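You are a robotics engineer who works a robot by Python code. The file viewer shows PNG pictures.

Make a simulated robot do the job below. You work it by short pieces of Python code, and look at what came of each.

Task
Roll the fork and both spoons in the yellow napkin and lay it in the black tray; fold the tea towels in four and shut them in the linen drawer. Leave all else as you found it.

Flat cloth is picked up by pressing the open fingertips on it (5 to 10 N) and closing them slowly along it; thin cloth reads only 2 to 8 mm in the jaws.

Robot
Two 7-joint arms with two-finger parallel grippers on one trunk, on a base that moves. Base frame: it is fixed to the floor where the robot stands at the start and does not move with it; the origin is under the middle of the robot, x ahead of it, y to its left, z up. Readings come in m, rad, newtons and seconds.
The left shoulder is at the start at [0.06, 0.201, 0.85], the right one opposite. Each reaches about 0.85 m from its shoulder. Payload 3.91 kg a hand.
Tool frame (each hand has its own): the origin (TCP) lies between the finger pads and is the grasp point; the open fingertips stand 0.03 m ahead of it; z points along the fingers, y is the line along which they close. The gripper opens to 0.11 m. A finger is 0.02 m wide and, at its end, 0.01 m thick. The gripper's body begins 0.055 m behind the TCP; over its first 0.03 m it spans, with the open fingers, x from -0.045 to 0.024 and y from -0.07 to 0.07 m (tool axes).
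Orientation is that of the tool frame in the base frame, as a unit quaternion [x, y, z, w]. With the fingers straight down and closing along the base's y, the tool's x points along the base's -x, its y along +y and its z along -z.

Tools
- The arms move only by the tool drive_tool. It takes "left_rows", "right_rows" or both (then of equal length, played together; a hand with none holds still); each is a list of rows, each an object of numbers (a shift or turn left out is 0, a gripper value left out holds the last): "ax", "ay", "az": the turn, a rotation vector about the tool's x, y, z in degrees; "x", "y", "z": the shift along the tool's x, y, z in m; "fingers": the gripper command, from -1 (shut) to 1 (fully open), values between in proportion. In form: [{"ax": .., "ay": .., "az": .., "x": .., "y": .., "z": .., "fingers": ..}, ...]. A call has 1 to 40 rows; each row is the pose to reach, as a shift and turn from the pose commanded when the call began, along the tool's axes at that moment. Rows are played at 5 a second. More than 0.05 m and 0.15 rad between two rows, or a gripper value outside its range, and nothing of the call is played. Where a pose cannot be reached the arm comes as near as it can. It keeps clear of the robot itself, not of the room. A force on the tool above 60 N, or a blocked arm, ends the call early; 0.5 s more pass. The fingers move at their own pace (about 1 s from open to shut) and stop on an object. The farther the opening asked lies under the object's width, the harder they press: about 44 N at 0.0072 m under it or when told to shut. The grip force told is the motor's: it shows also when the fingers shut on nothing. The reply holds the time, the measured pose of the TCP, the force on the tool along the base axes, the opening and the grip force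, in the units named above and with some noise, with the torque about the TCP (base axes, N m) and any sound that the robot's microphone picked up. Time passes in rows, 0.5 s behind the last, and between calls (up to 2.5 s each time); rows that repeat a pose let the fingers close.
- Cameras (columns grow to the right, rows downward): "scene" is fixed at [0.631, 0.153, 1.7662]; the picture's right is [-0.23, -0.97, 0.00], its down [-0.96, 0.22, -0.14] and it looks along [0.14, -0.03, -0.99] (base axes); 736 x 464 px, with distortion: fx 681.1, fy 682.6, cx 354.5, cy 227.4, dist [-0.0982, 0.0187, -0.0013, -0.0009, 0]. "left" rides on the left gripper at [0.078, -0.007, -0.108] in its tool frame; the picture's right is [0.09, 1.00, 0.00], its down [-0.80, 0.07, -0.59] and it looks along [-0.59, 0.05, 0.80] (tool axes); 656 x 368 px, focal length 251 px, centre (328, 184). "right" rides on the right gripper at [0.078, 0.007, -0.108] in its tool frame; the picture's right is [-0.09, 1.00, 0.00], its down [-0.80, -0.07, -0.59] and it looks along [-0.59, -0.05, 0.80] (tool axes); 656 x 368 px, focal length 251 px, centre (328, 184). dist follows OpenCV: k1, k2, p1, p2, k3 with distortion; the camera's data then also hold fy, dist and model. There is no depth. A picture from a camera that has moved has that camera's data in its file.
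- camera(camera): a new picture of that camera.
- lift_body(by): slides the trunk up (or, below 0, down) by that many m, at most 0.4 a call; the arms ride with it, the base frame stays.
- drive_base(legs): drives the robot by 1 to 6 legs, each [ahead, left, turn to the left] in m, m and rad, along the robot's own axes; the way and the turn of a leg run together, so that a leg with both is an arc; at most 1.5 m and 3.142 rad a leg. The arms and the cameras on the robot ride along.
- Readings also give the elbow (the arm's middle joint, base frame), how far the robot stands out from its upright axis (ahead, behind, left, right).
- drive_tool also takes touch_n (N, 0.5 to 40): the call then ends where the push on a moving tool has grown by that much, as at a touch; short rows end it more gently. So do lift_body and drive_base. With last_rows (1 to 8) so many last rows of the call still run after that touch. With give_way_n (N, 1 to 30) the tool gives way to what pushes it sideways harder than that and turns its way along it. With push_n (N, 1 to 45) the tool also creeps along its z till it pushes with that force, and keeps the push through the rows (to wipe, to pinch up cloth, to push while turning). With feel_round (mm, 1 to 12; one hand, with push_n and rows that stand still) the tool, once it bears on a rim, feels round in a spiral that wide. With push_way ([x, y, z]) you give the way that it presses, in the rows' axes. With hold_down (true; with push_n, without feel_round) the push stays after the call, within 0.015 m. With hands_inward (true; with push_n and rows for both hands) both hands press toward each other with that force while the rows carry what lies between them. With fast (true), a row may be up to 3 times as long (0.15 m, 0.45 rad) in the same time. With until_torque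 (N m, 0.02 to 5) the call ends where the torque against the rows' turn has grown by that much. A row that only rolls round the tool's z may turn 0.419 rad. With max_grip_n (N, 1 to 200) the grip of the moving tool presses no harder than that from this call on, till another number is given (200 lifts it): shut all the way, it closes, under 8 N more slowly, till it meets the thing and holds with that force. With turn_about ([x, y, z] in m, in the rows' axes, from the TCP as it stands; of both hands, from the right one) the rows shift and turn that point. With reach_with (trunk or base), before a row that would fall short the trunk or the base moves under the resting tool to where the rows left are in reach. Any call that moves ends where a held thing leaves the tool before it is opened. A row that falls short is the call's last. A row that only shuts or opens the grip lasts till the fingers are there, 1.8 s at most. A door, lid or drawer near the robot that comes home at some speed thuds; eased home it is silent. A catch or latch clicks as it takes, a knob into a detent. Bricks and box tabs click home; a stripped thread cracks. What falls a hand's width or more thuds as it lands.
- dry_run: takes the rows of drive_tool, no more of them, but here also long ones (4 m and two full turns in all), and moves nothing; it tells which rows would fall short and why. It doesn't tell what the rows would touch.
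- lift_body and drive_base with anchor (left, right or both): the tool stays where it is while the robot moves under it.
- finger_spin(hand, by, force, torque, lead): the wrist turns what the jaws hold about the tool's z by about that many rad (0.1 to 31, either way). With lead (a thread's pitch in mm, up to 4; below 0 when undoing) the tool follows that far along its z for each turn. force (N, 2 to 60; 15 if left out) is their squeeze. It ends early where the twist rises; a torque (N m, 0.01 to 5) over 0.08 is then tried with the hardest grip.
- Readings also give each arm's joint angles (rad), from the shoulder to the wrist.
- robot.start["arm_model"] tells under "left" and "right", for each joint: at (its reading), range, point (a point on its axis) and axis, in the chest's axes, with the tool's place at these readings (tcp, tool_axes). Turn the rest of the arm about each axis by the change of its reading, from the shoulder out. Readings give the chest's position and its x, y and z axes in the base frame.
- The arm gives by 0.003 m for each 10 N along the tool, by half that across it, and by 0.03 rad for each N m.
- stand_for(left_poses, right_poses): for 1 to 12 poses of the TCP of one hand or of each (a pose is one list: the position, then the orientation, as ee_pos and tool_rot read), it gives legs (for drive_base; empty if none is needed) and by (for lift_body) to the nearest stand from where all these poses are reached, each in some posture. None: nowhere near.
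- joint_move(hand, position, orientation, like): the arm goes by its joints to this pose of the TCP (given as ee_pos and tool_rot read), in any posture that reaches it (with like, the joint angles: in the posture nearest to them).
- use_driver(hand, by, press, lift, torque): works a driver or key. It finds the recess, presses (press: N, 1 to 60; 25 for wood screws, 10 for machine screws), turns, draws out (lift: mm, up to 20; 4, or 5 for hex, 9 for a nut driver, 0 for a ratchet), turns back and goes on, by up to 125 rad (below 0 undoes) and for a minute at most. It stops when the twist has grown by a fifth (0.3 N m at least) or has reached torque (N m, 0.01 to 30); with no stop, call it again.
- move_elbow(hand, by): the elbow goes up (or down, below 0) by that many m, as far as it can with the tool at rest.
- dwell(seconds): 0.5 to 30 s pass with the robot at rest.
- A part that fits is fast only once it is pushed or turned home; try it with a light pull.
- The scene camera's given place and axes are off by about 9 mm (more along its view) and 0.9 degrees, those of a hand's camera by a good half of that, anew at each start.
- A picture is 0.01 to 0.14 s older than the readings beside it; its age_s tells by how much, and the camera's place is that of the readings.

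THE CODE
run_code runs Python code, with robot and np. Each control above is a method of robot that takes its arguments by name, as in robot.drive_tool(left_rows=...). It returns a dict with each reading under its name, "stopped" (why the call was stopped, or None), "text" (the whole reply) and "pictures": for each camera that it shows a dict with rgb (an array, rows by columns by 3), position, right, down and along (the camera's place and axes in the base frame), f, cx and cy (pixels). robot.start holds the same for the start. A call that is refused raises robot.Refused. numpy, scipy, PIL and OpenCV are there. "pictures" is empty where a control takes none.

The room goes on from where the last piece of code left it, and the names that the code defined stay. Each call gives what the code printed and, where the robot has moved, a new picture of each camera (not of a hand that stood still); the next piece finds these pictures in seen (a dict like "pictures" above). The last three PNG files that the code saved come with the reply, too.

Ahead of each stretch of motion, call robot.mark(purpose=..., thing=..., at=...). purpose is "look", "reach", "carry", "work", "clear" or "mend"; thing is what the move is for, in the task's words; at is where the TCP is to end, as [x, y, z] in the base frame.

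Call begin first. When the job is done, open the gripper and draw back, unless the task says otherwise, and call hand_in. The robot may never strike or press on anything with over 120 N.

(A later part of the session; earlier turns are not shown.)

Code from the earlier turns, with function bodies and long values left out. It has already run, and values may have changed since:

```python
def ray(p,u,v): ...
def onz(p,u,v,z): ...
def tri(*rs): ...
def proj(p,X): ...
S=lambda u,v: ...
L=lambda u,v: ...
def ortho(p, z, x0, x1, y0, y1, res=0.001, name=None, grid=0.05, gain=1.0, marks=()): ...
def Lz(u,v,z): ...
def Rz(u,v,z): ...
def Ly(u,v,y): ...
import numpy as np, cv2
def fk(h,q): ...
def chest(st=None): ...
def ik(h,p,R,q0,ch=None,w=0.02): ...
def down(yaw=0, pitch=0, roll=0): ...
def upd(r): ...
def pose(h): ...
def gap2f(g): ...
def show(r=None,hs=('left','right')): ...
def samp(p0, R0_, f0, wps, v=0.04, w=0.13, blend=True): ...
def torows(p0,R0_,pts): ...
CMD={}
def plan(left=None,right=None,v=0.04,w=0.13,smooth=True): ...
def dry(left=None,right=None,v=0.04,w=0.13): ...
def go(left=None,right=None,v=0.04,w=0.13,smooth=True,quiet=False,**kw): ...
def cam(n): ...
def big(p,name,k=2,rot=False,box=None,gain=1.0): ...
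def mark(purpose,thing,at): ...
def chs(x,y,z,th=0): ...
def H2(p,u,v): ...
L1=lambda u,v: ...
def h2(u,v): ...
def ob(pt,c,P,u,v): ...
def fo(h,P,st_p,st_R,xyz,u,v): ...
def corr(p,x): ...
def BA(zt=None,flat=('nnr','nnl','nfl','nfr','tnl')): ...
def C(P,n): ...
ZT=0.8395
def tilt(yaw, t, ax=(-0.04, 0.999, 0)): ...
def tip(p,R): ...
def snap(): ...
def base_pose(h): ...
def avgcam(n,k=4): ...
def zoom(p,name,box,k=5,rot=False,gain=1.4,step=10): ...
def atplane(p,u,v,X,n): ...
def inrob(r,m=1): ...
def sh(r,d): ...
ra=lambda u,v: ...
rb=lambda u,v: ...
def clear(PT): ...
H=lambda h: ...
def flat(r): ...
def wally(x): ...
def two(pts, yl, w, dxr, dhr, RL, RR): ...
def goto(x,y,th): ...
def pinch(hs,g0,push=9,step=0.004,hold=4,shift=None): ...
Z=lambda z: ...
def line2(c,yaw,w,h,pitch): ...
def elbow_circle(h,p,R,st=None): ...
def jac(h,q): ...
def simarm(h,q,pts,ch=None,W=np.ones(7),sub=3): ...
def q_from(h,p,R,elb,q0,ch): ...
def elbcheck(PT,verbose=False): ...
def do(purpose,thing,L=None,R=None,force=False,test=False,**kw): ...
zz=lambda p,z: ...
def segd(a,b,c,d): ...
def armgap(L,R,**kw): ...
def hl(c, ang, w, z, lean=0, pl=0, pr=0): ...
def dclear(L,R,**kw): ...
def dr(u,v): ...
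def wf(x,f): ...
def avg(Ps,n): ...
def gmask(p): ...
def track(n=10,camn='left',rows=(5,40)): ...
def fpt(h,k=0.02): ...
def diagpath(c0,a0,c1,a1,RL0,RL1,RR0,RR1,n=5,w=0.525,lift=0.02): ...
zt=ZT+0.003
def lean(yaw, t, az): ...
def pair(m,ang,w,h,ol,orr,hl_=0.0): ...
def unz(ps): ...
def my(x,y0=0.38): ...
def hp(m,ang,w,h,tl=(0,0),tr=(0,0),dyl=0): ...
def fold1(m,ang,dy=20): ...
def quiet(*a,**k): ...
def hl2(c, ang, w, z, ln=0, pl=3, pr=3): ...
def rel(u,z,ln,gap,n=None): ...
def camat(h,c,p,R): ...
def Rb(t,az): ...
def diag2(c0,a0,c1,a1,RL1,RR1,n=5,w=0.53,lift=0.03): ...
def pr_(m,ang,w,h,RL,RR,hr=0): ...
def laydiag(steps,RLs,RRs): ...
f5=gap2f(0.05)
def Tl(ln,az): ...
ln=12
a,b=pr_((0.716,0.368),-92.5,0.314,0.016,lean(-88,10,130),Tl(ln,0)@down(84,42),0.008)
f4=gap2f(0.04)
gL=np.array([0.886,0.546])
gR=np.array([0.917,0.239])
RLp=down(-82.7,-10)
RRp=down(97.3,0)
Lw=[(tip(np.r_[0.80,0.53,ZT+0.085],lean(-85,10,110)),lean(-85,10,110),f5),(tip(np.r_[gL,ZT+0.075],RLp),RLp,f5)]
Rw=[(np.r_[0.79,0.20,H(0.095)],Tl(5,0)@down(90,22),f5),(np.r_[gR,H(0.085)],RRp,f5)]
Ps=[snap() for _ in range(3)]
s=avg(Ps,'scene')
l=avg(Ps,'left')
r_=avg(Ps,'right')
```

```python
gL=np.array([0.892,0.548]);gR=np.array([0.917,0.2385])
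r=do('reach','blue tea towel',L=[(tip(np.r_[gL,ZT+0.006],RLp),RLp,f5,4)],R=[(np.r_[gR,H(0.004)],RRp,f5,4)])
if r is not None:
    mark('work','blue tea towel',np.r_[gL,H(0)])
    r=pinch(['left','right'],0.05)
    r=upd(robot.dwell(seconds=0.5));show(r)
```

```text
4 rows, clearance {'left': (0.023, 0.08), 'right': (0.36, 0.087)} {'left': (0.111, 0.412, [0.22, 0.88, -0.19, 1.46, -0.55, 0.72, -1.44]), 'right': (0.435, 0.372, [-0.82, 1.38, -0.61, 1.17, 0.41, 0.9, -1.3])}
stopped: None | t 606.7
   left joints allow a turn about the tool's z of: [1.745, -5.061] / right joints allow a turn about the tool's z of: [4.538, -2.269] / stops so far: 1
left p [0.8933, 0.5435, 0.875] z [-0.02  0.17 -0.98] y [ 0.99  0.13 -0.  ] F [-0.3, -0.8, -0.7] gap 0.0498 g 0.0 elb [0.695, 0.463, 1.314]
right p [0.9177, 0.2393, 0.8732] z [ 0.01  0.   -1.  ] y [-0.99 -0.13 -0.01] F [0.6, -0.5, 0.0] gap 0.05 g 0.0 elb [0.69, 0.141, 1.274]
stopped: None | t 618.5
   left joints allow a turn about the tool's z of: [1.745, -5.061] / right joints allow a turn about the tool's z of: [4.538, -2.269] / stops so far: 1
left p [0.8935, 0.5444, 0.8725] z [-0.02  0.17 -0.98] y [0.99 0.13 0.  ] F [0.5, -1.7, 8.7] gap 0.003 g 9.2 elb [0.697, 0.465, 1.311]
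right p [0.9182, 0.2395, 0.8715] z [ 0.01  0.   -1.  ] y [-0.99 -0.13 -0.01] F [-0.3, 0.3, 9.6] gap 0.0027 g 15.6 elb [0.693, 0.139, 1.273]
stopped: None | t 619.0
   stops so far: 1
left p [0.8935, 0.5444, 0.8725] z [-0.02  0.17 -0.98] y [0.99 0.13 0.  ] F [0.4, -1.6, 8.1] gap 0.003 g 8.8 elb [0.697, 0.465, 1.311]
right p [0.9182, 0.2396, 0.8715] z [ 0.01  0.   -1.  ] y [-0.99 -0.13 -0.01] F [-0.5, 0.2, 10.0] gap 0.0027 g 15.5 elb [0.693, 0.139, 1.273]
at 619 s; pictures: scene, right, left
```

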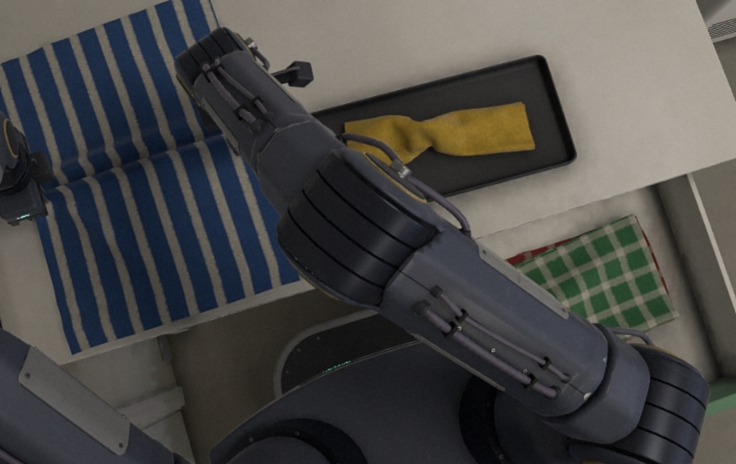

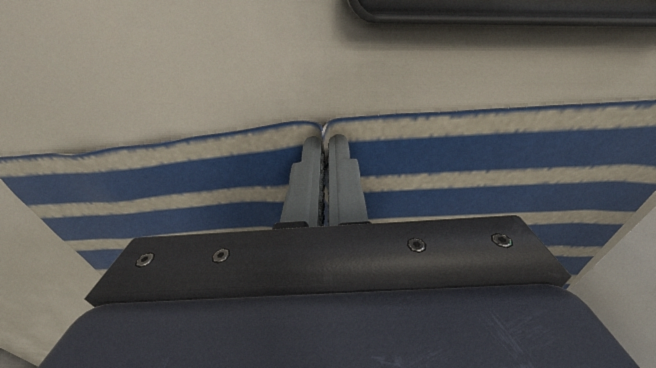

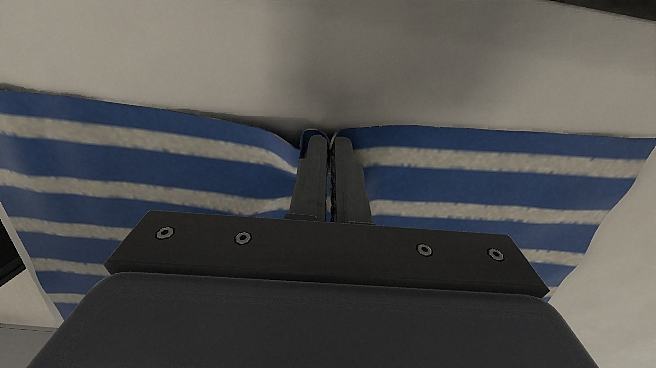

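```python
print(np.linalg.norm(fpt('left',0.025)-fpt('right',0.025)))
w1=0.308;ang=-155;m=np.array([0.908,0.378]);g_=np.array([np.sin(np.radians(ang)),-np.cos(np.radians(ang))])
up=[hp((0.9055,0.393),-85.3,0.310,0.09,(10,97),(0,0),2),
    hp((0.905,0.39),-88,w1,0.265,(14,60),(15,60),4),
    hp((0.885,0.425),-122,w1,0.275,(16,45),(32,70),11),
    hp(m+0.15*g_,ang,w1,0.262,(18,45),(50,75),18)]
lay=[hp(m+0.095*g_,ang,w1,0.220,(16,30),(42,72),15),hp(m+0.035*g_,ang,w1,0.168,(16,10),(30,70),12),hp(m-0.04*g_,ang,w1,0.095,(16,0),(14,65),8),hp(m-0.112*g_,ang,w1,0.02,(18,10),(8,100),5)]
Lw,Rw=unz(up)
quiet('carry','blue tea towel',L=Lw,R=Rw,v=0.035)
print(armgap(Lw,Rw,v=0.035).min())
B_,PT_=plan(Lw,Rw,0.035)
print([round(float(np.linalg.norm(a[0]+a[1][:,2]*0.025-b[0]-b[1][:,2]*0.025)),3) for a,b in zip(PT_['left'],PT_['right'])])
Lw,Rw=unz(up+lay)
quiet('carry','blue tea towel',L=Lw,R=Rw,v=0.04)
print(armgap(Lw,Rw,v=0.04).min())
```

```text
0.3100346319052607
20 rows: every row is in reach {'left': (0.022, 0.102), 'right': (0.195, 0.11)} {'left': (0.107, 0.426, [0.21, 0.62, 0.03, 1.07, -0.56, 1.14, -2.53]), 'right': (0.442, 0.386, [-1.32, 0.79, -0.37, 1.75, 1.28, 0.24, -0.49])}
0.219
[0.31, 0.31, 0.31, 0.31, 0.309, 0.309, 0.308, 0.305, 0.301, 0.296, 0.295, 0.296, 0.301, 0.304, 0.301, 0.297, 0.296, 0.297, 0.301, 0.308]
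30 rows: every row is in reach {'left': (0.022, 0.074), 'right': (0.208, 0.087)} {'left': (0.107, 0.341, [-0.01, 1.22, 0.03, 0.96, -0.61, 0.74, -2.31]), 'right': (0.427, 0.386, [-1.01, 1.22, -0.69, 1.69, 0.84, 0.68, -0.43])}
0.203
at 619 s; pictures: scene
```

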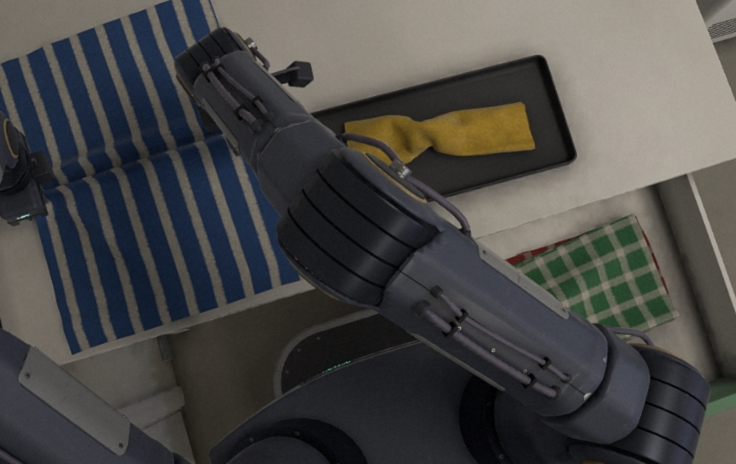

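```python
up=[hp((0.9055,0.393),-85.3,0.310,0.09,(10,97),(0,0),2),
    hp((0.905,0.39),-87,0.309,0.255,(14,60),(14,60),4),
    hp((0.897,0.402),-103,0.309,0.275,(15,52),(23,65),7),
    hp((0.885,0.43),-121,0.309,0.275,(16,45),(32,70),11),
    hp((0.866,0.47),-138,0.309,0.27,(17,45),(41,73),14.5),
    hp(m+0.15*g_,ang,w1,0.262,(18,45),(50,75),18)]
Lw,Rw=unz(up)
r=do('carry','blue tea towel',L=Lw,R=Rw,v=0.03,w=0.11)
r=upd(robot.dwell(seconds=3));show(r)
Ps=[snap() for _ in range(3)]
s=avg(Ps,'scene');l=avg(Ps,'left');r_=avg(Ps,'right')
big(l,'a.png',2,gain=1.4);big(r_,'b.png',2,gain=1.4);zoom(s,'c.png',(0,0,330,330),3,gain=1.7,step=20)
```

```text
24 rows, clearance {'left': (0.02, 0.102), 'right': (0.195, 0.11)} {'left': (0.107, 0.426, [0.21, 0.62, 0.03, 1.07, -0.56, 1.14, -2.53]), 'right': (0.442, 0.386, [-1.32, 0.79, -0.36, 1.75, 1.28, 0.24, -0.49])}
stopped: None | t 625.0
   left joints allow a turn about the tool's z of: [0.524, -5.76] / right joints allow a turn about the tool's z of: [3.491, -4.712] / stops so far: 1
left p [0.9782, 0.5732, 1.1242] z [ 0.21  0.22 -0.95] y [ 0.69 -0.73 -0.01] F [-1.7, -1.7, -0.8] gap 0.0027 g 8.3 elb [0.63, 0.4681, 1.375]
right p [0.6992, 0.4303, 1.1163] z [ 0.2   0.74 -0.65] y [-0.49  0.64  0.59] F [-0.7, -0.1, -2.5] gap 0.0027 g 15.4 elb [0.528, 0.06, 1.433]
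stopped: None | t 628.1
   stops so far: 1
left p [0.9782, 0.5733, 1.1242] z [ 0.21  0.22 -0.95] y [ 0.69 -0.73 -0.01] F [-1.6, -1.8, -0.6] gap 0.0027 g 8.0 elb [0.63, 0.4681, 1.375]
right p [0.6993, 0.4304, 1.1164] z [ 0.2   0.74 -0.65] y [-0.49  0.64  0.59] F [-0.6, -0.2, -2.7] gap 0.0027 g 14.8 elb [0.528, 0.06, 1.433]
at 628 s; pictures: scene, right, left, a.png, b.png, c.png
```

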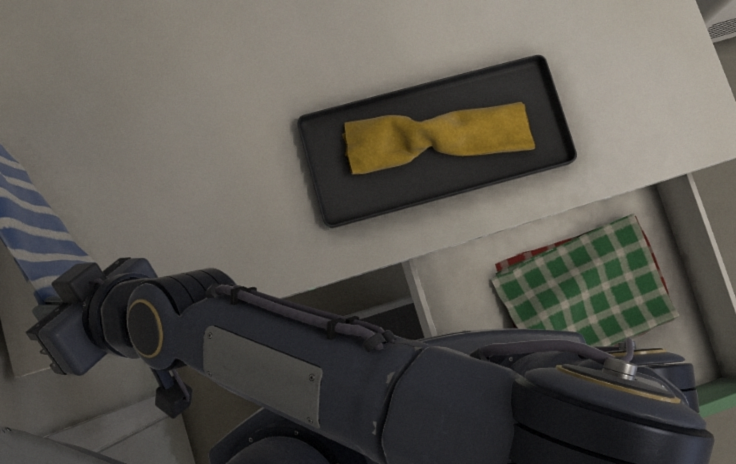

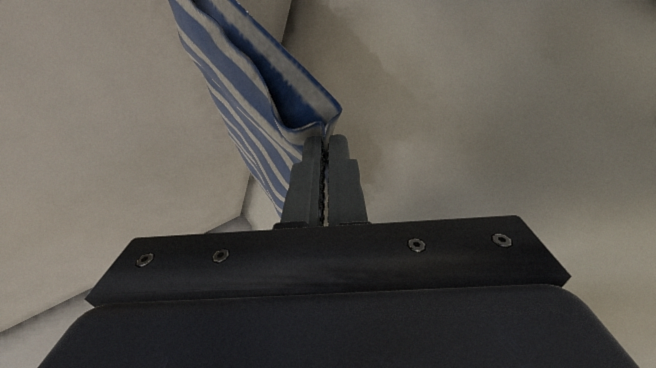

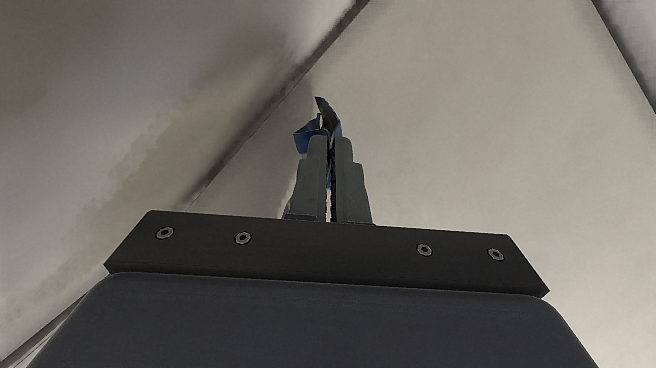

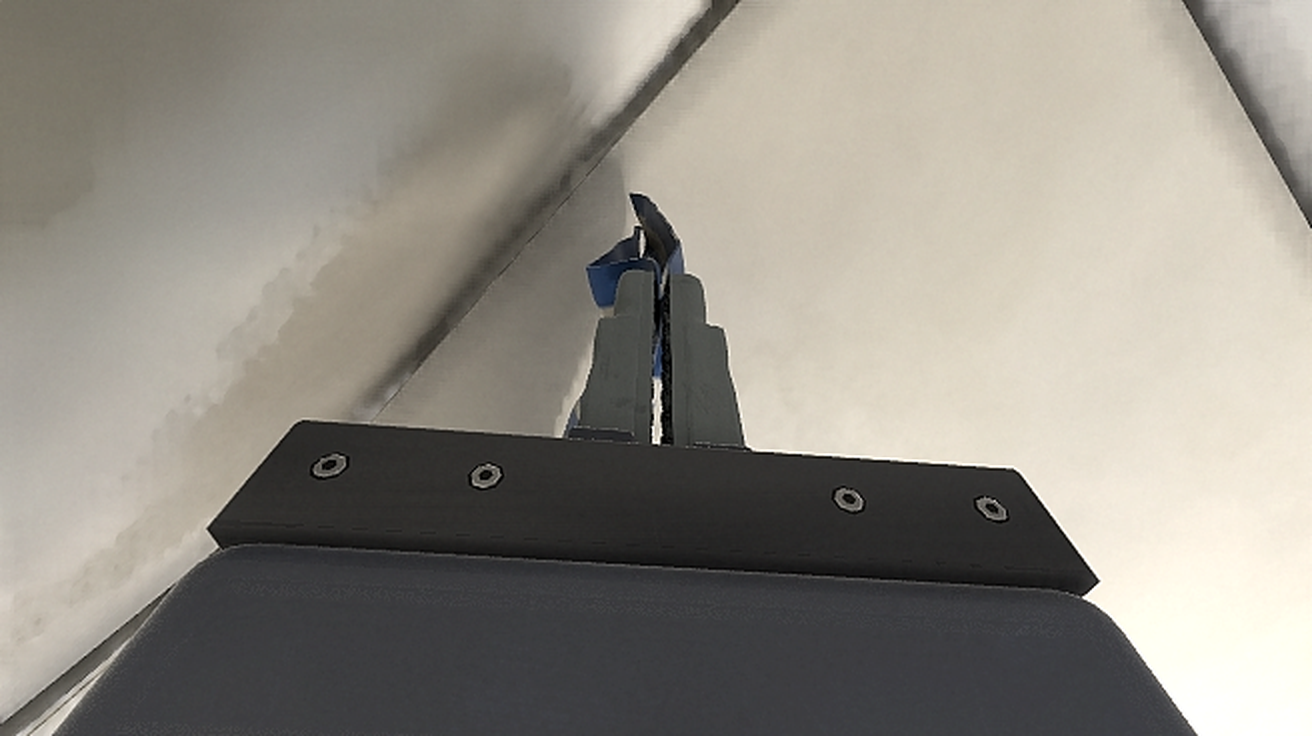

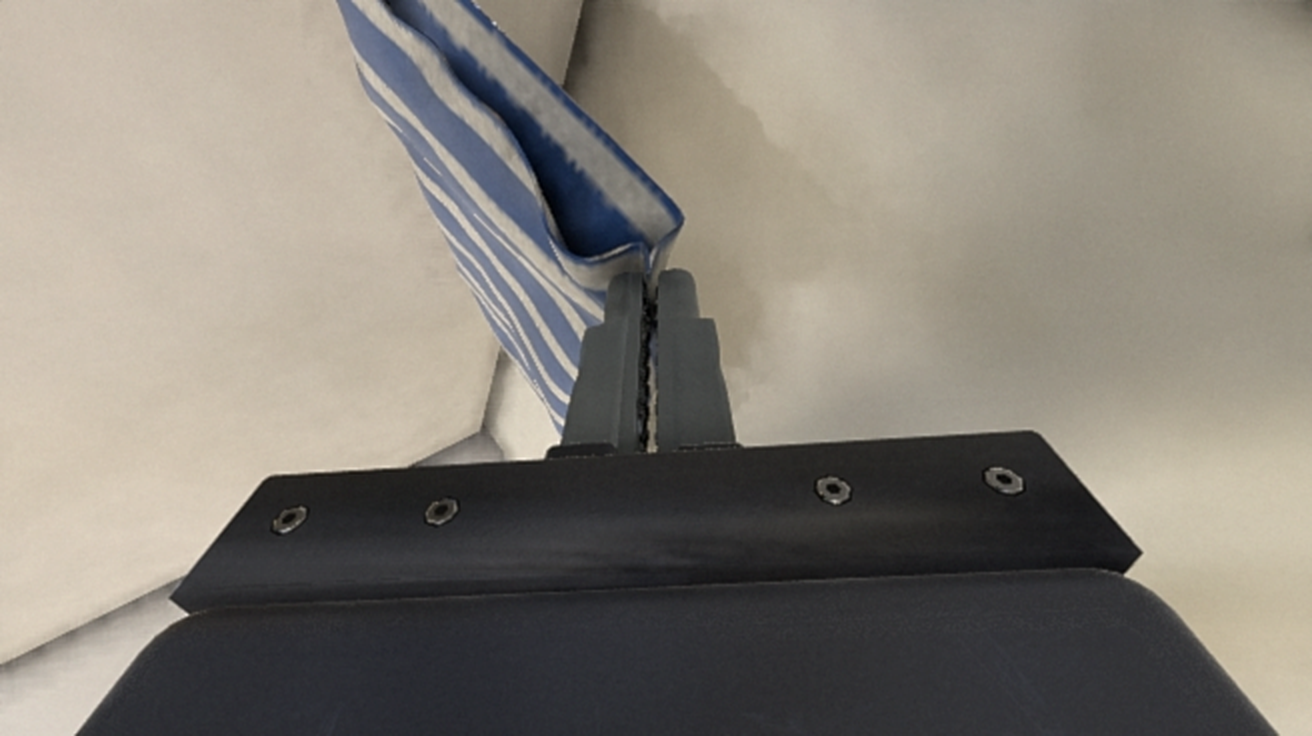

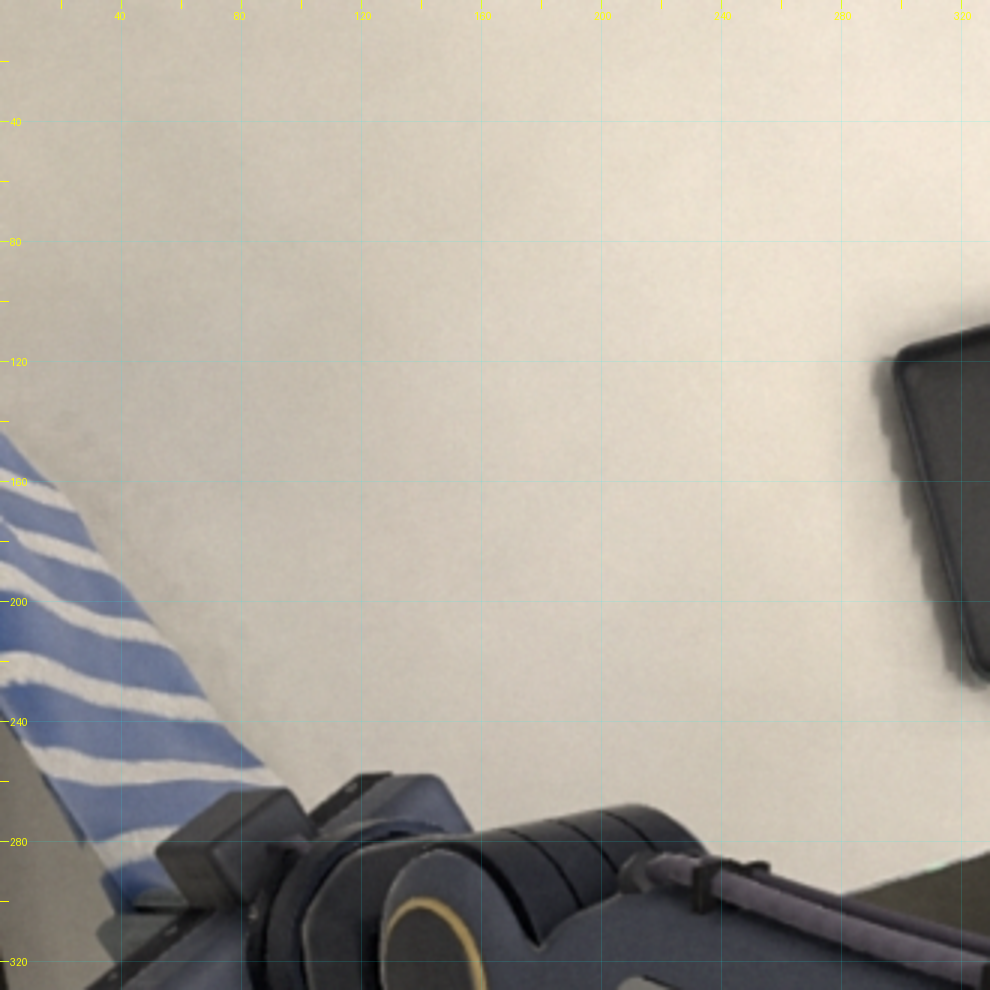

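```python
Lw,Rw=unz(lay)
r=do('carry','blue tea towel',L=Lw,R=Rw,v=0.025)
Ps=[snap() for _ in range(3)]
s=avg(Ps,'scene');l=avg(Ps,'left');r_=avg(Ps,'right')
ortho(s,zt,0.62,1.2,0.1,0.66,0.0008,'c.png',gain=1.5)
```

```text
17 rows, clearance {'left': (0.039, 0.074), 'right': (0.208, 0.087)} {'left': (0.107, 0.341, [-0.01, 1.22, 0.03, 0.96, -0.62, 0.74, -2.31]), 'right': (0.429, 0.433, [-1.01, 1.21, -0.68, 1.69, 0.82, 0.67, -0.42])}
stopped: None | t 632.5
   left joints allow a turn about the tool's z of: [0.873, -4.712] / right joints allow a turn about the tool's z of: [3.665, -4.014] / stops so far: 1
left p [1.0869, 0.3411, 0.8821] z [ 0.31  0.06 -0.95] y [ 0.48 -0.87  0.11] F [-0.2, -1.0, 0.3] gap 0.003 g 8.6 elb [0.762, 0.383, 1.244]
right p [0.818, 0.2076, 0.8851] z [-0.02  0.13 -0.99] y [-0.42  0.9   0.13] F [0.3, -0.1, 0.3] gap 0.0027 g 15.7 elb [0.63, 0.143, 1.334]
at 633 s; pictures: scene, right, left, c.png
```

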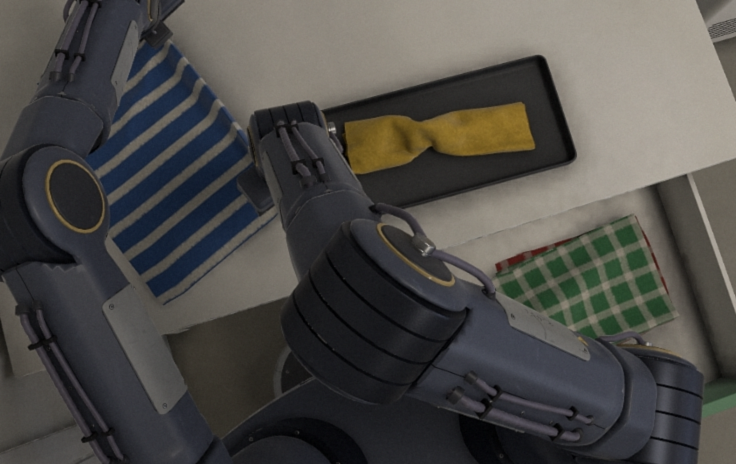

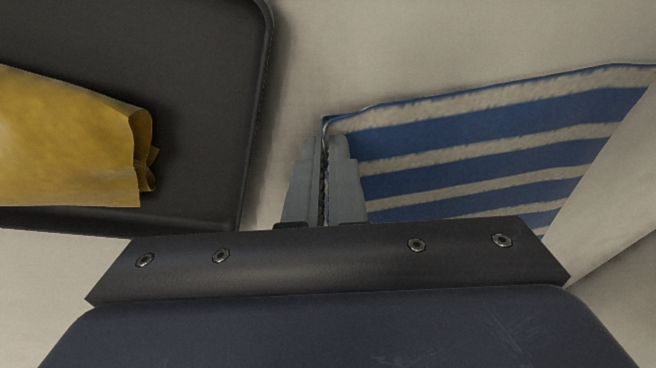

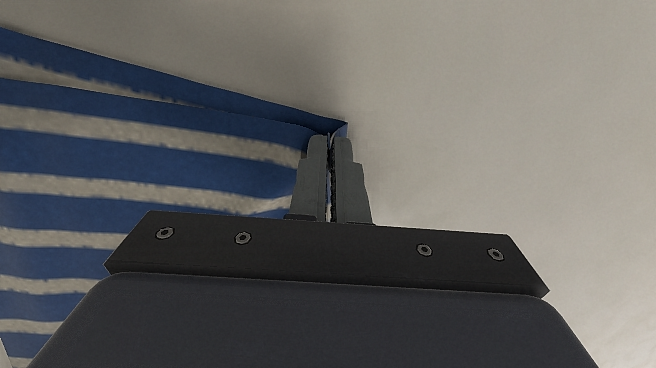

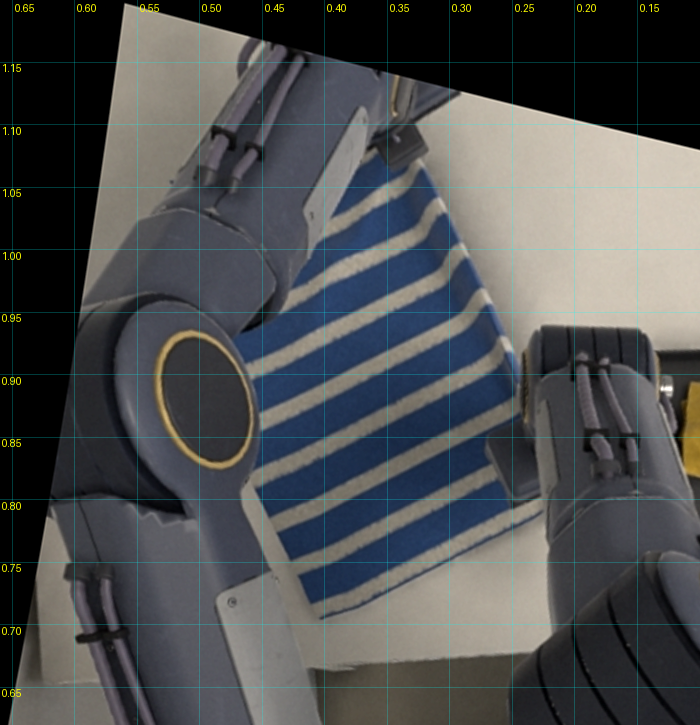

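```python
pL,RL0=base_pose('left');pR,RR0=base_pose('right')
f26=gap2f(0.026)
g3=np.r_[g_,0]
Lw=[(pL-0.003*g3,RL0,f26,3),(pL-0.005*g3+Z(0.045),RL0,f26,2)]
Rw=[(pR-0.003*g3,RR0,f26,3),(pR-0.005*g3+Z(0.045),RR0,f26,2)]
Lw2=[(np.array([0.99,0.43,H(0.10)]),lean(-108,8,10),f5),(np.array([0.873,0.455,H(0.10)]),down(-66),gap2f(0.056))]
Rw2=[(np.array([0.885,0.22,H(0.10)]),down(70),f5),(np.array([0.952,0.273,H(0.10)]),down(114),f5)]
quiet('reach','x',L=Lw+Lw2,R=Rw+Rw2);print(armgap(Lw+Lw2,Rw+Rw2))
```

```text
18 rows: every row is in reach {'left': (0.094, 0.073), 'right': (0.315, 0.088)} {'left': (0.143, 0.341, [0.01, 0.63, -0.24, 1.64, -0.27, 0.83, -1.25]), 'right': (0.432, 0.385, [-0.78, 1.33, -0.55, 0.86, 0.26, 1.21, -1.46])}
[0.204 0.204 0.204 0.202 0.202 0.198 0.197 0.197 0.198 0.201 0.205 0.21
 0.202 0.196 0.191 0.189 0.192 0.198]
at 633 s; pictures: scene
```

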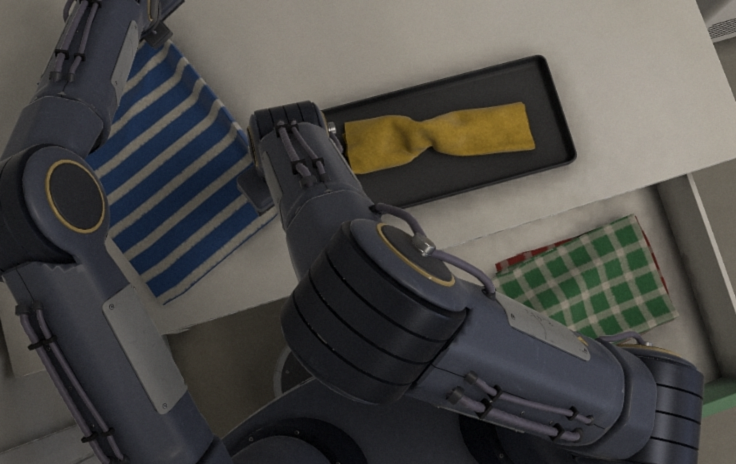

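```python
r=do('clear','blue tea towel',L=Lw,R=Rw)
r=do('reach','blue tea towel',L=Lw2,R=Rw2)
Ps=[snap() for _ in range(3)]
s=avg(Ps,'scene');l=avg(Ps,'left');r_=avg(Ps,'right')
ortho(l,zt+0.003,0.66,1.16,0.3,0.64,0.0006,'a.png',gain=1.5)
ortho(r_,zt+0.003,0.72,1.2,0.12,0.46,0.0006,'b.png',gain=1.5)
ortho(s,zt+0.003,0.62,1.2,0.1,0.66,0.0008,'c.png',gain=1.5)
```

```text
5 rows, clearance {'left': (0.252, 0.073), 'right': (0.369, 0.088)} {'left': (0.199, 0.341, [-0.03, 1.14, 0.06, 0.97, -0.62, 0.8, -2.31]), 'right': (0.432, 0.434, [-1.07, 1.13, -0.76, 1.71, 0.77, 0.77, -0.38])}
stopped: None | t 634.0
   left joints allow a turn about the tool's z of: [0.873, -5.061] / right joints allow a turn about the tool's z of: [3.665, -4.014] / stops so far: 1
left p [1.0891, 0.3364, 0.9268] z [ 0.31  0.06 -0.95] y [ 0.48 -0.87  0.11] F [0.1, -1.1, -0.7] gap 0.026 g 0.0 elb [0.753, 0.383, 1.267]
right p [0.82, 0.2029, 0.9298] z [-0.02  0.13 -0.99] y [-0.42  0.9   0.13] F [0.1, -0.3, -0.3] gap 0.026 g 0.0 elb [0.609, 0.132, 1.358]
13 rows, clearance {'left': (0.094, 0.124), 'right': (0.315, 0.14)} {'left': (0.143, 0.378, [0.02, 0.63, -0.24, 1.64, -0.28, 0.83, -1.24]), 'right': (0.441, 0.385, [-0.78, 1.33, -0.56, 0.86, 0.27, 1.21, -1.46])}
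stopped: None | t 637.3
   left joints allow a turn about the tool's z of: [2.094, -4.363] / right joints allow a turn about the tool's z of: [4.712, -1.745] / stops so far: 1
left p [0.8731, 0.4551, 0.9703] z [-0.  0. -1.] y [ 0.91  0.41 -0.  ] F [-0.3, -0.9, -0.8] gap 0.057 g 0.0 elb [0.641, 0.4301, 1.387]
right p [0.9519, 0.2731, 0.9701] z [-0. -0. -1.] y [-0.91 -0.41  0.  ] F [0.5, -0.1, 0.2] gap 0.05 g 0.0 elb [0.697, 0.125, 1.286]
at 637 s; pictures: scene, right, left, a.png, b.png, c.png
```

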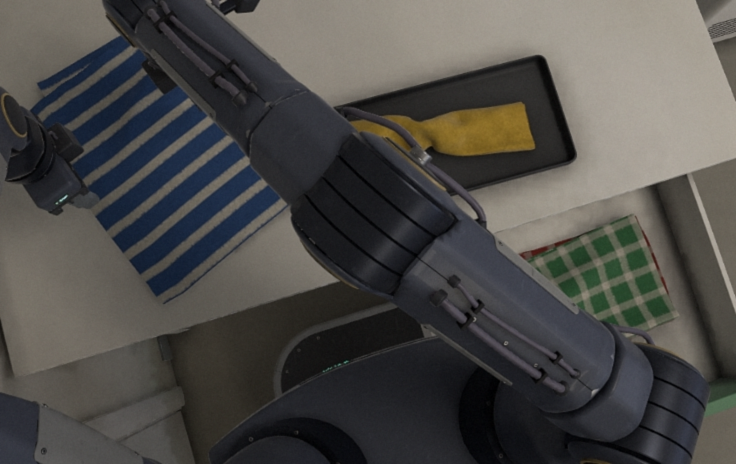

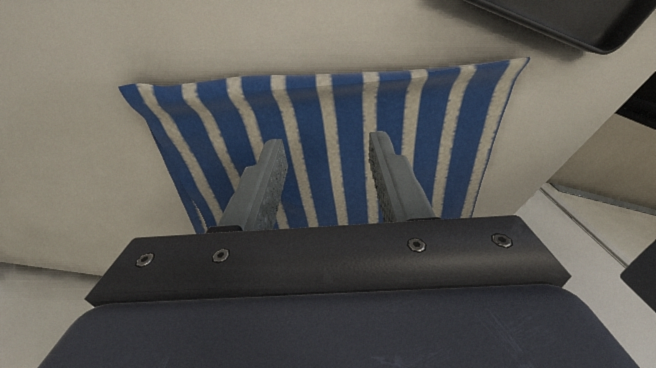

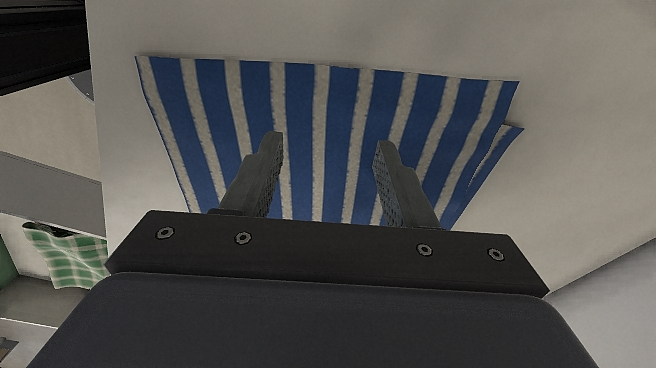

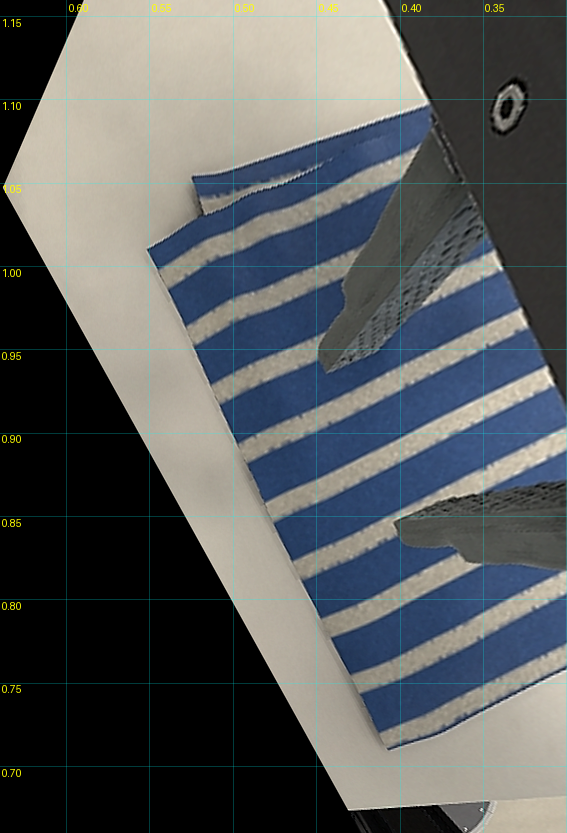

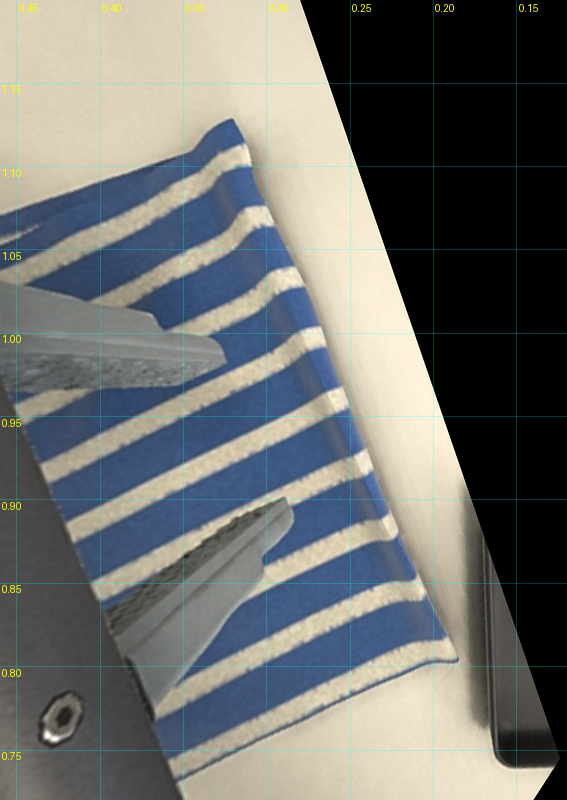

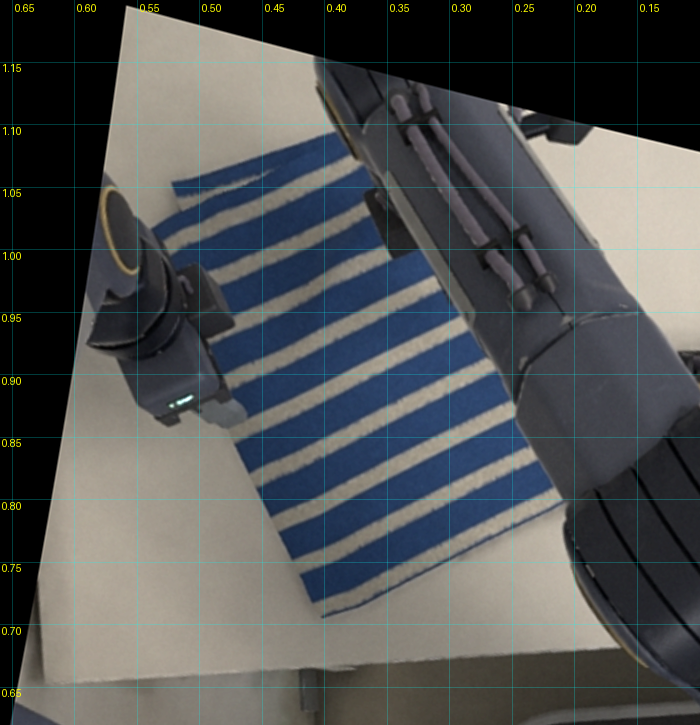

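```python
S0=dict(s=s,l=l,r=r_)
zoom(r_,'a.png',(100,60,300,240),5,gain=1.4)
zoom(l,'b.png',(420,60,560,240),5,gain=1.4)
d2=np.array([-0.906,-0.423]);
c0=np.array([1.12,0.325])+0.032*d2+0.048*g_
c1=c0-0.036*g_
print(c0,c1)
for t in (22,28,34):
    Rs=lean(114,t,35)
    Rw=[(tip(np.r_[c0,ZT+0.05],Rs),Rs,-1),(tip(np.r_[c0,ZT+0.012],Rs),Rs,-1),(tip(np.r_[c1,ZT+0.008],Rs),Rs,-1)]
    quiet('mend','x',R=Rw)
    pL,RL0=pose('left');print(armgap([(pL,RL0,0)]*3,Rw).min())
```

```text
[1.0707 0.355 ] [1.0859 0.3223]
6 rows: every row is in reach {'right': (0.264, 0.059)} {'right': (0.448, 0.241, [-0.54, 1.7, -0.56, 0.32, 0.3, 0.93, -1.47])}
0.195
6 rows: every row is in reach {'right': (0.27, 0.048)} {'right': (0.444, 0.284, [-0.59, 1.6, -0.52, 0.6, 0.33, 0.66, -1.54])}
0.195
7 rows: every row is in reach {'right': (0.275, 0.037)} {'right': (0.445, 0.304, [-0.61, 1.54, -0.47, 0.78, 0.35, 0.44, -1.61])}
0.195
at 637 s; pictures: scene, a.png, b.png
```

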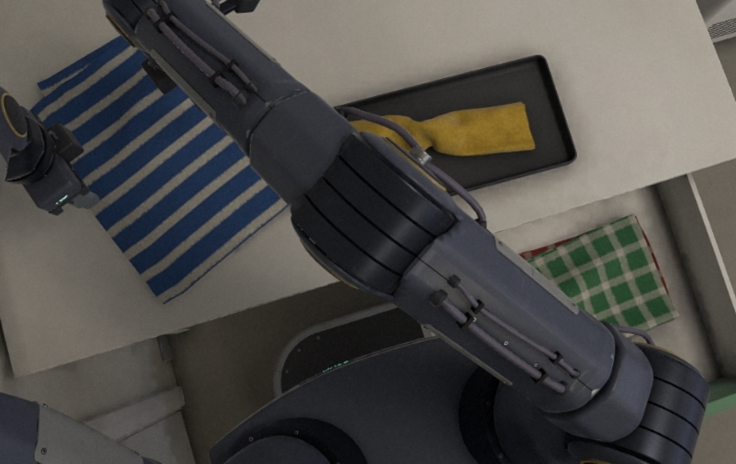

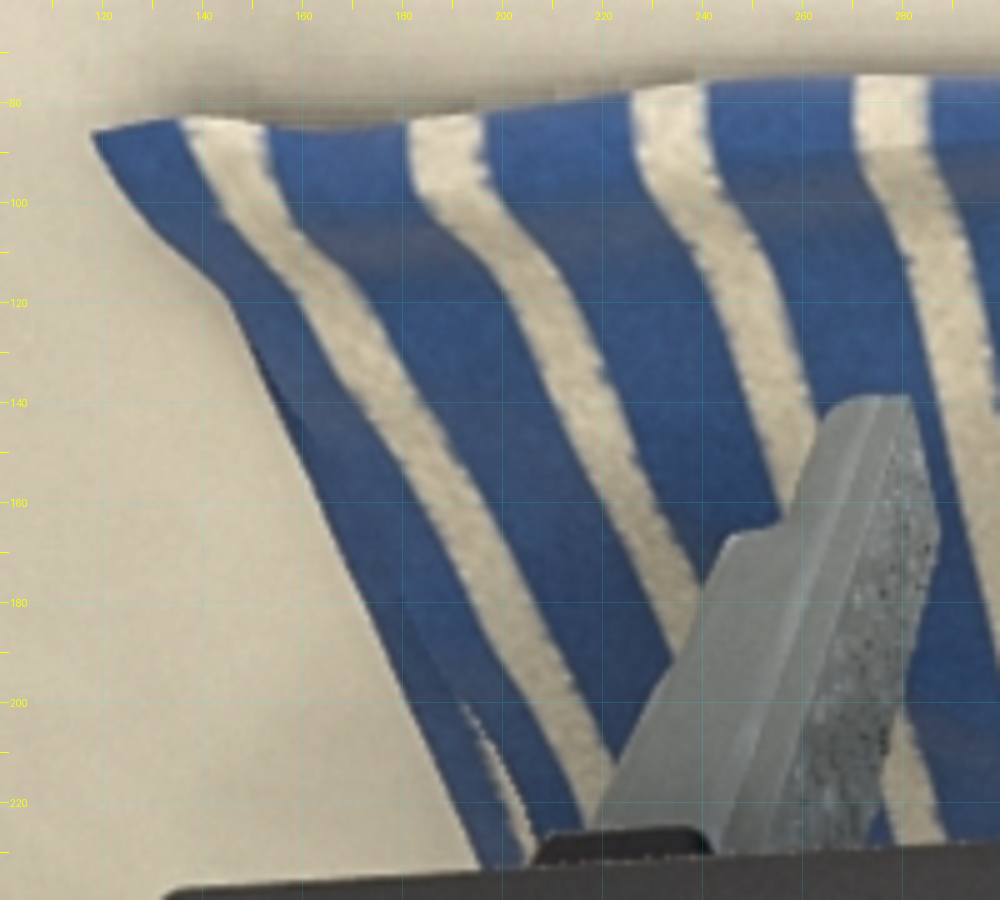

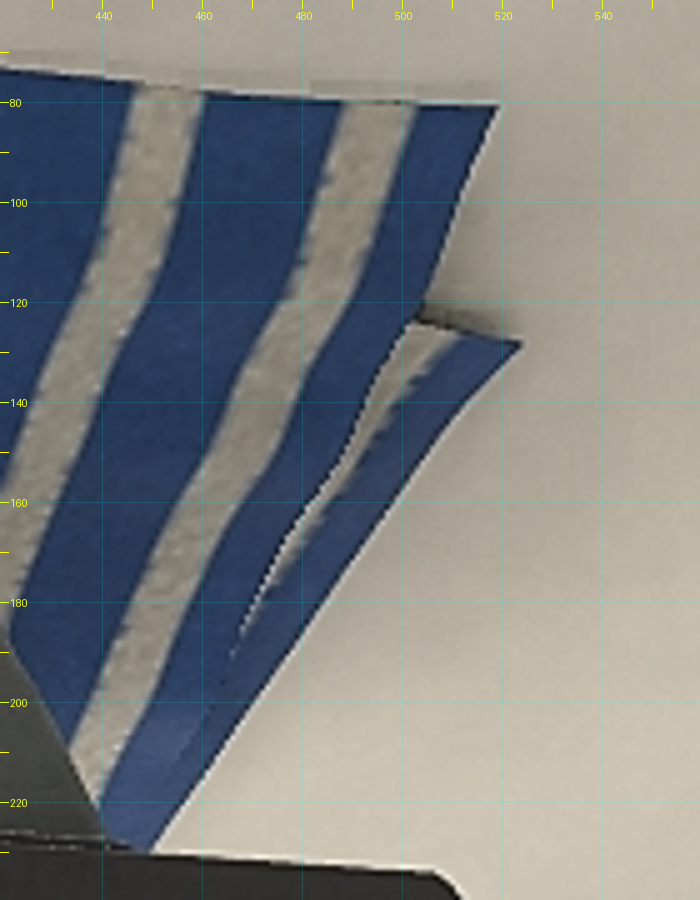

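```python
Rs=lean(114,28,35)
c0=np.array([1.12,0.325])+0.026*d2+0.052*g_
r=do('mend','blue tea towel',R=[(tip(np.r_[c0+0.012*d2,ZT+0.05],Rs),Rs,-1,5),(tip(np.r_[c0,ZT+0.010],Rs),Rs,-1,3)])
pR,RR0=pose('right')
dv=RR0.T@np.r_[-0.036*g_,0];pw=RR0.T@np.array([0,0,-1.])
ts=[0]*4+[i/8 for i in range(1,9)]
mark('mend','blue tea towel',pR+np.r_[-0.036*g_,0])
r=upd(robot.drive_tool(right_rows=[dict(x=float(dv[0]*t),y=float(dv[1]*t),z=float(dv[2]*t)) for t in ts],push_n=3.5,push_way=[float(x) for x in pw]))
CMD.pop('right',None);show(r)
Ps=[snap() for _ in range(3)]
s=avg(Ps,'scene');l=avg(Ps,'left');r_=avg(Ps,'right')
ortho(l,zt+0.003,0.66,1.16,0.3,0.64,0.0006,'a.png',gain=1.5,marks=[(1.011,0.551),(0.710,0.407),(1.054,0.525)])
```

```text
8 rows, clearance {'right': (0.26, 0.05)} {'right': (0.442, 0.262, [-0.63, 1.68, -0.56, 0.45, 0.32, 0.74, -1.43])}
stopped: None | t 640.1
   right joints allow a turn about the tool's z of: [4.538, -1.745] / stops so far: 1
right p [1.0635, 0.3536, 0.877] z [ 0.38  0.28 -0.88] y [-0.82 -0.34 -0.46] F [-0.8, -1.0, -0.7] gap 0.0 g 33.7 elb [0.737, 0.135, 1.166]
stopped: None | t 642.9
   right joints allow a turn about the tool's z of: [4.712, -1.571] / stops so far: 1
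left p [0.8733, 0.4551, 0.9702] z [-0.  0. -1.] y [ 0.91  0.41 -0.  ] F [-0.2, -0.9, -0.6] gap 0.057 g 0.1 elb [0.641, 0.4301, 1.387]
right p [1.0778, 0.322, 0.8733] z [ 0.39  0.28 -0.88] y [-0.82 -0.34 -0.46] F [-0.8, 0.2, 2.6] gap 0.0 g 34.0 elb [0.748, 0.119, 1.177]
at 643 s; pictures: scene, right, a.png
```

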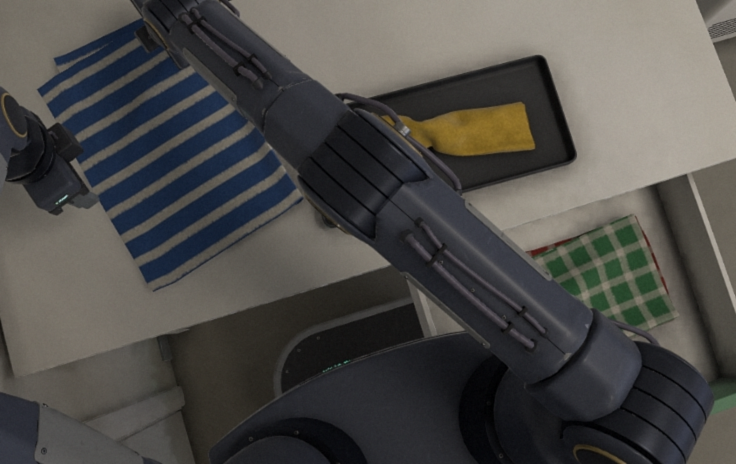

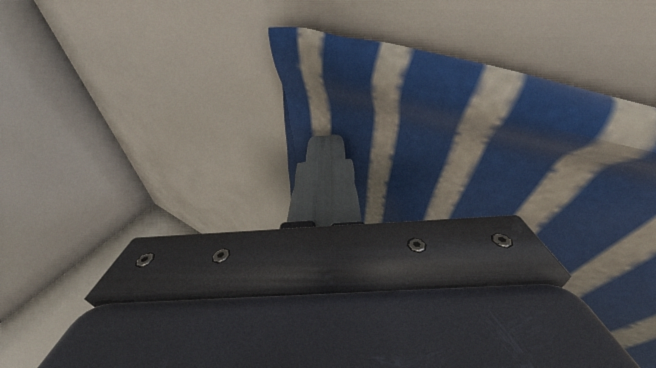

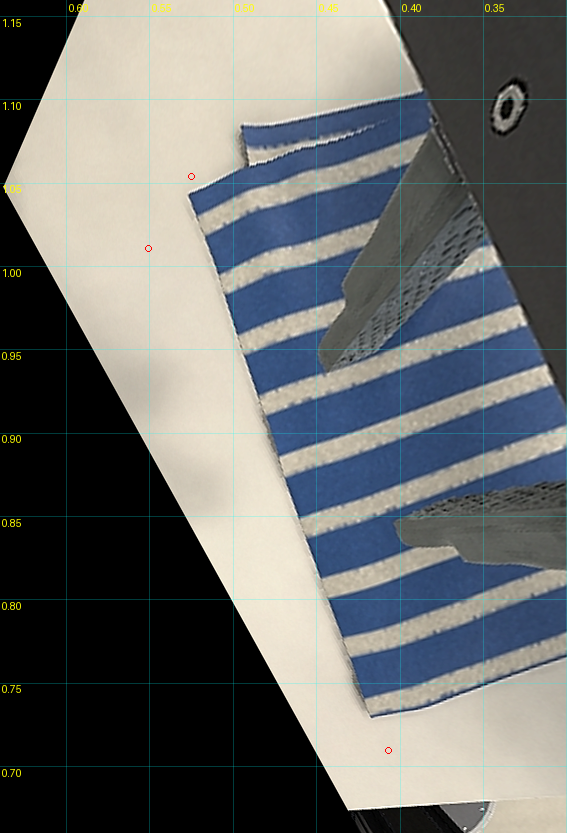

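```python
Ra=lean(-74,16,15)
ca=np.array([1.088,0.490])
Lw=[(tip(np.r_[ca+[-0.03,-0.003],ZT+0.055],Ra),Ra,-1,6),(tip(np.r_[ca,ZT+0.022],Ra),Ra,-1,2),(tip(np.r_[ca,ZT+0.007],Ra),Ra,-1,2)]
pR,RR0=pose('right')
print(armgap(Lw,[(pR,RR0,-1)]*3))
quiet('mend','blue tea towel',L=Lw)
```

```text
[0.215 0.205 0.197 0.191 0.186 0.184 0.181 0.18  0.179 0.178]
10 rows: every row is in reach {'left': (0.077, 0.068)} {'left': (0.146, 0.327, [0.15, 1.21, -0.16, 0.82, -0.26, 0.78, -1.43])}
at 643 s; pictures: scene
```

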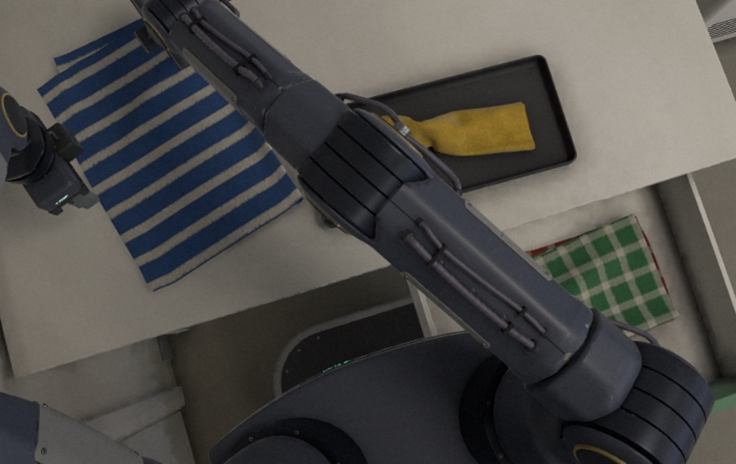

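```python
r=do('mend','blue tea towel',L=Lw)
pL,RL0=pose('left');pw=RL0.T@np.array([0,0,-1.])
r=upd(robot.drive_tool(left_rows=[dict(x=0.)]*3,push_n=8,push_way=[float(x) for x in pw],hold_down=True));CMD.pop('left',None);show(r)
Ps=[snap() for _ in range(2)]
l=avg(Ps,'left');big(l,'a.png',3,gain=1.4,box=(150,40,500,240))
```

```text
10 rows, clearance {'left': (0.077, 0.068)} {'left': (0.146, 0.327, [0.15, 1.21, -0.16, 0.82, -0.26, 0.78, -1.43])}
stopped: None | t 646.0
   left joints allow a turn about the tool's z of: [1.745, -4.887] / stops so far: 1
left p [1.0797, 0.4872, 0.876] z [ 0.27  0.07 -0.96] y [0.92 0.27 0.28] F [0.0, -1.0, -0.5] gap 0.0 g 32.9 elb [0.754, 0.43, 1.23]
stopped: None | t 646.8
   left joints allow a turn about the tool's z of: [1.745, -4.887] / stops so far: 1
left p [1.0802, 0.4876, 0.8726] z [ 0.27  0.07 -0.96] y [0.92 0.27 0.28] F [-0.3, -1.3, 7.4] gap 0.0 g 32.7 elb [0.755, 0.43, 1.227]
right p [1.0784, 0.3219, 0.8733] z [ 0.39  0.28 -0.88] y [-0.82 -0.34 -0.47] F [-0.6, -0.3, 2.5] gap 0.0 g 34.2 elb [0.748, 0.119, 1.175]
at 647 s; pictures: scene, left, a.png
```

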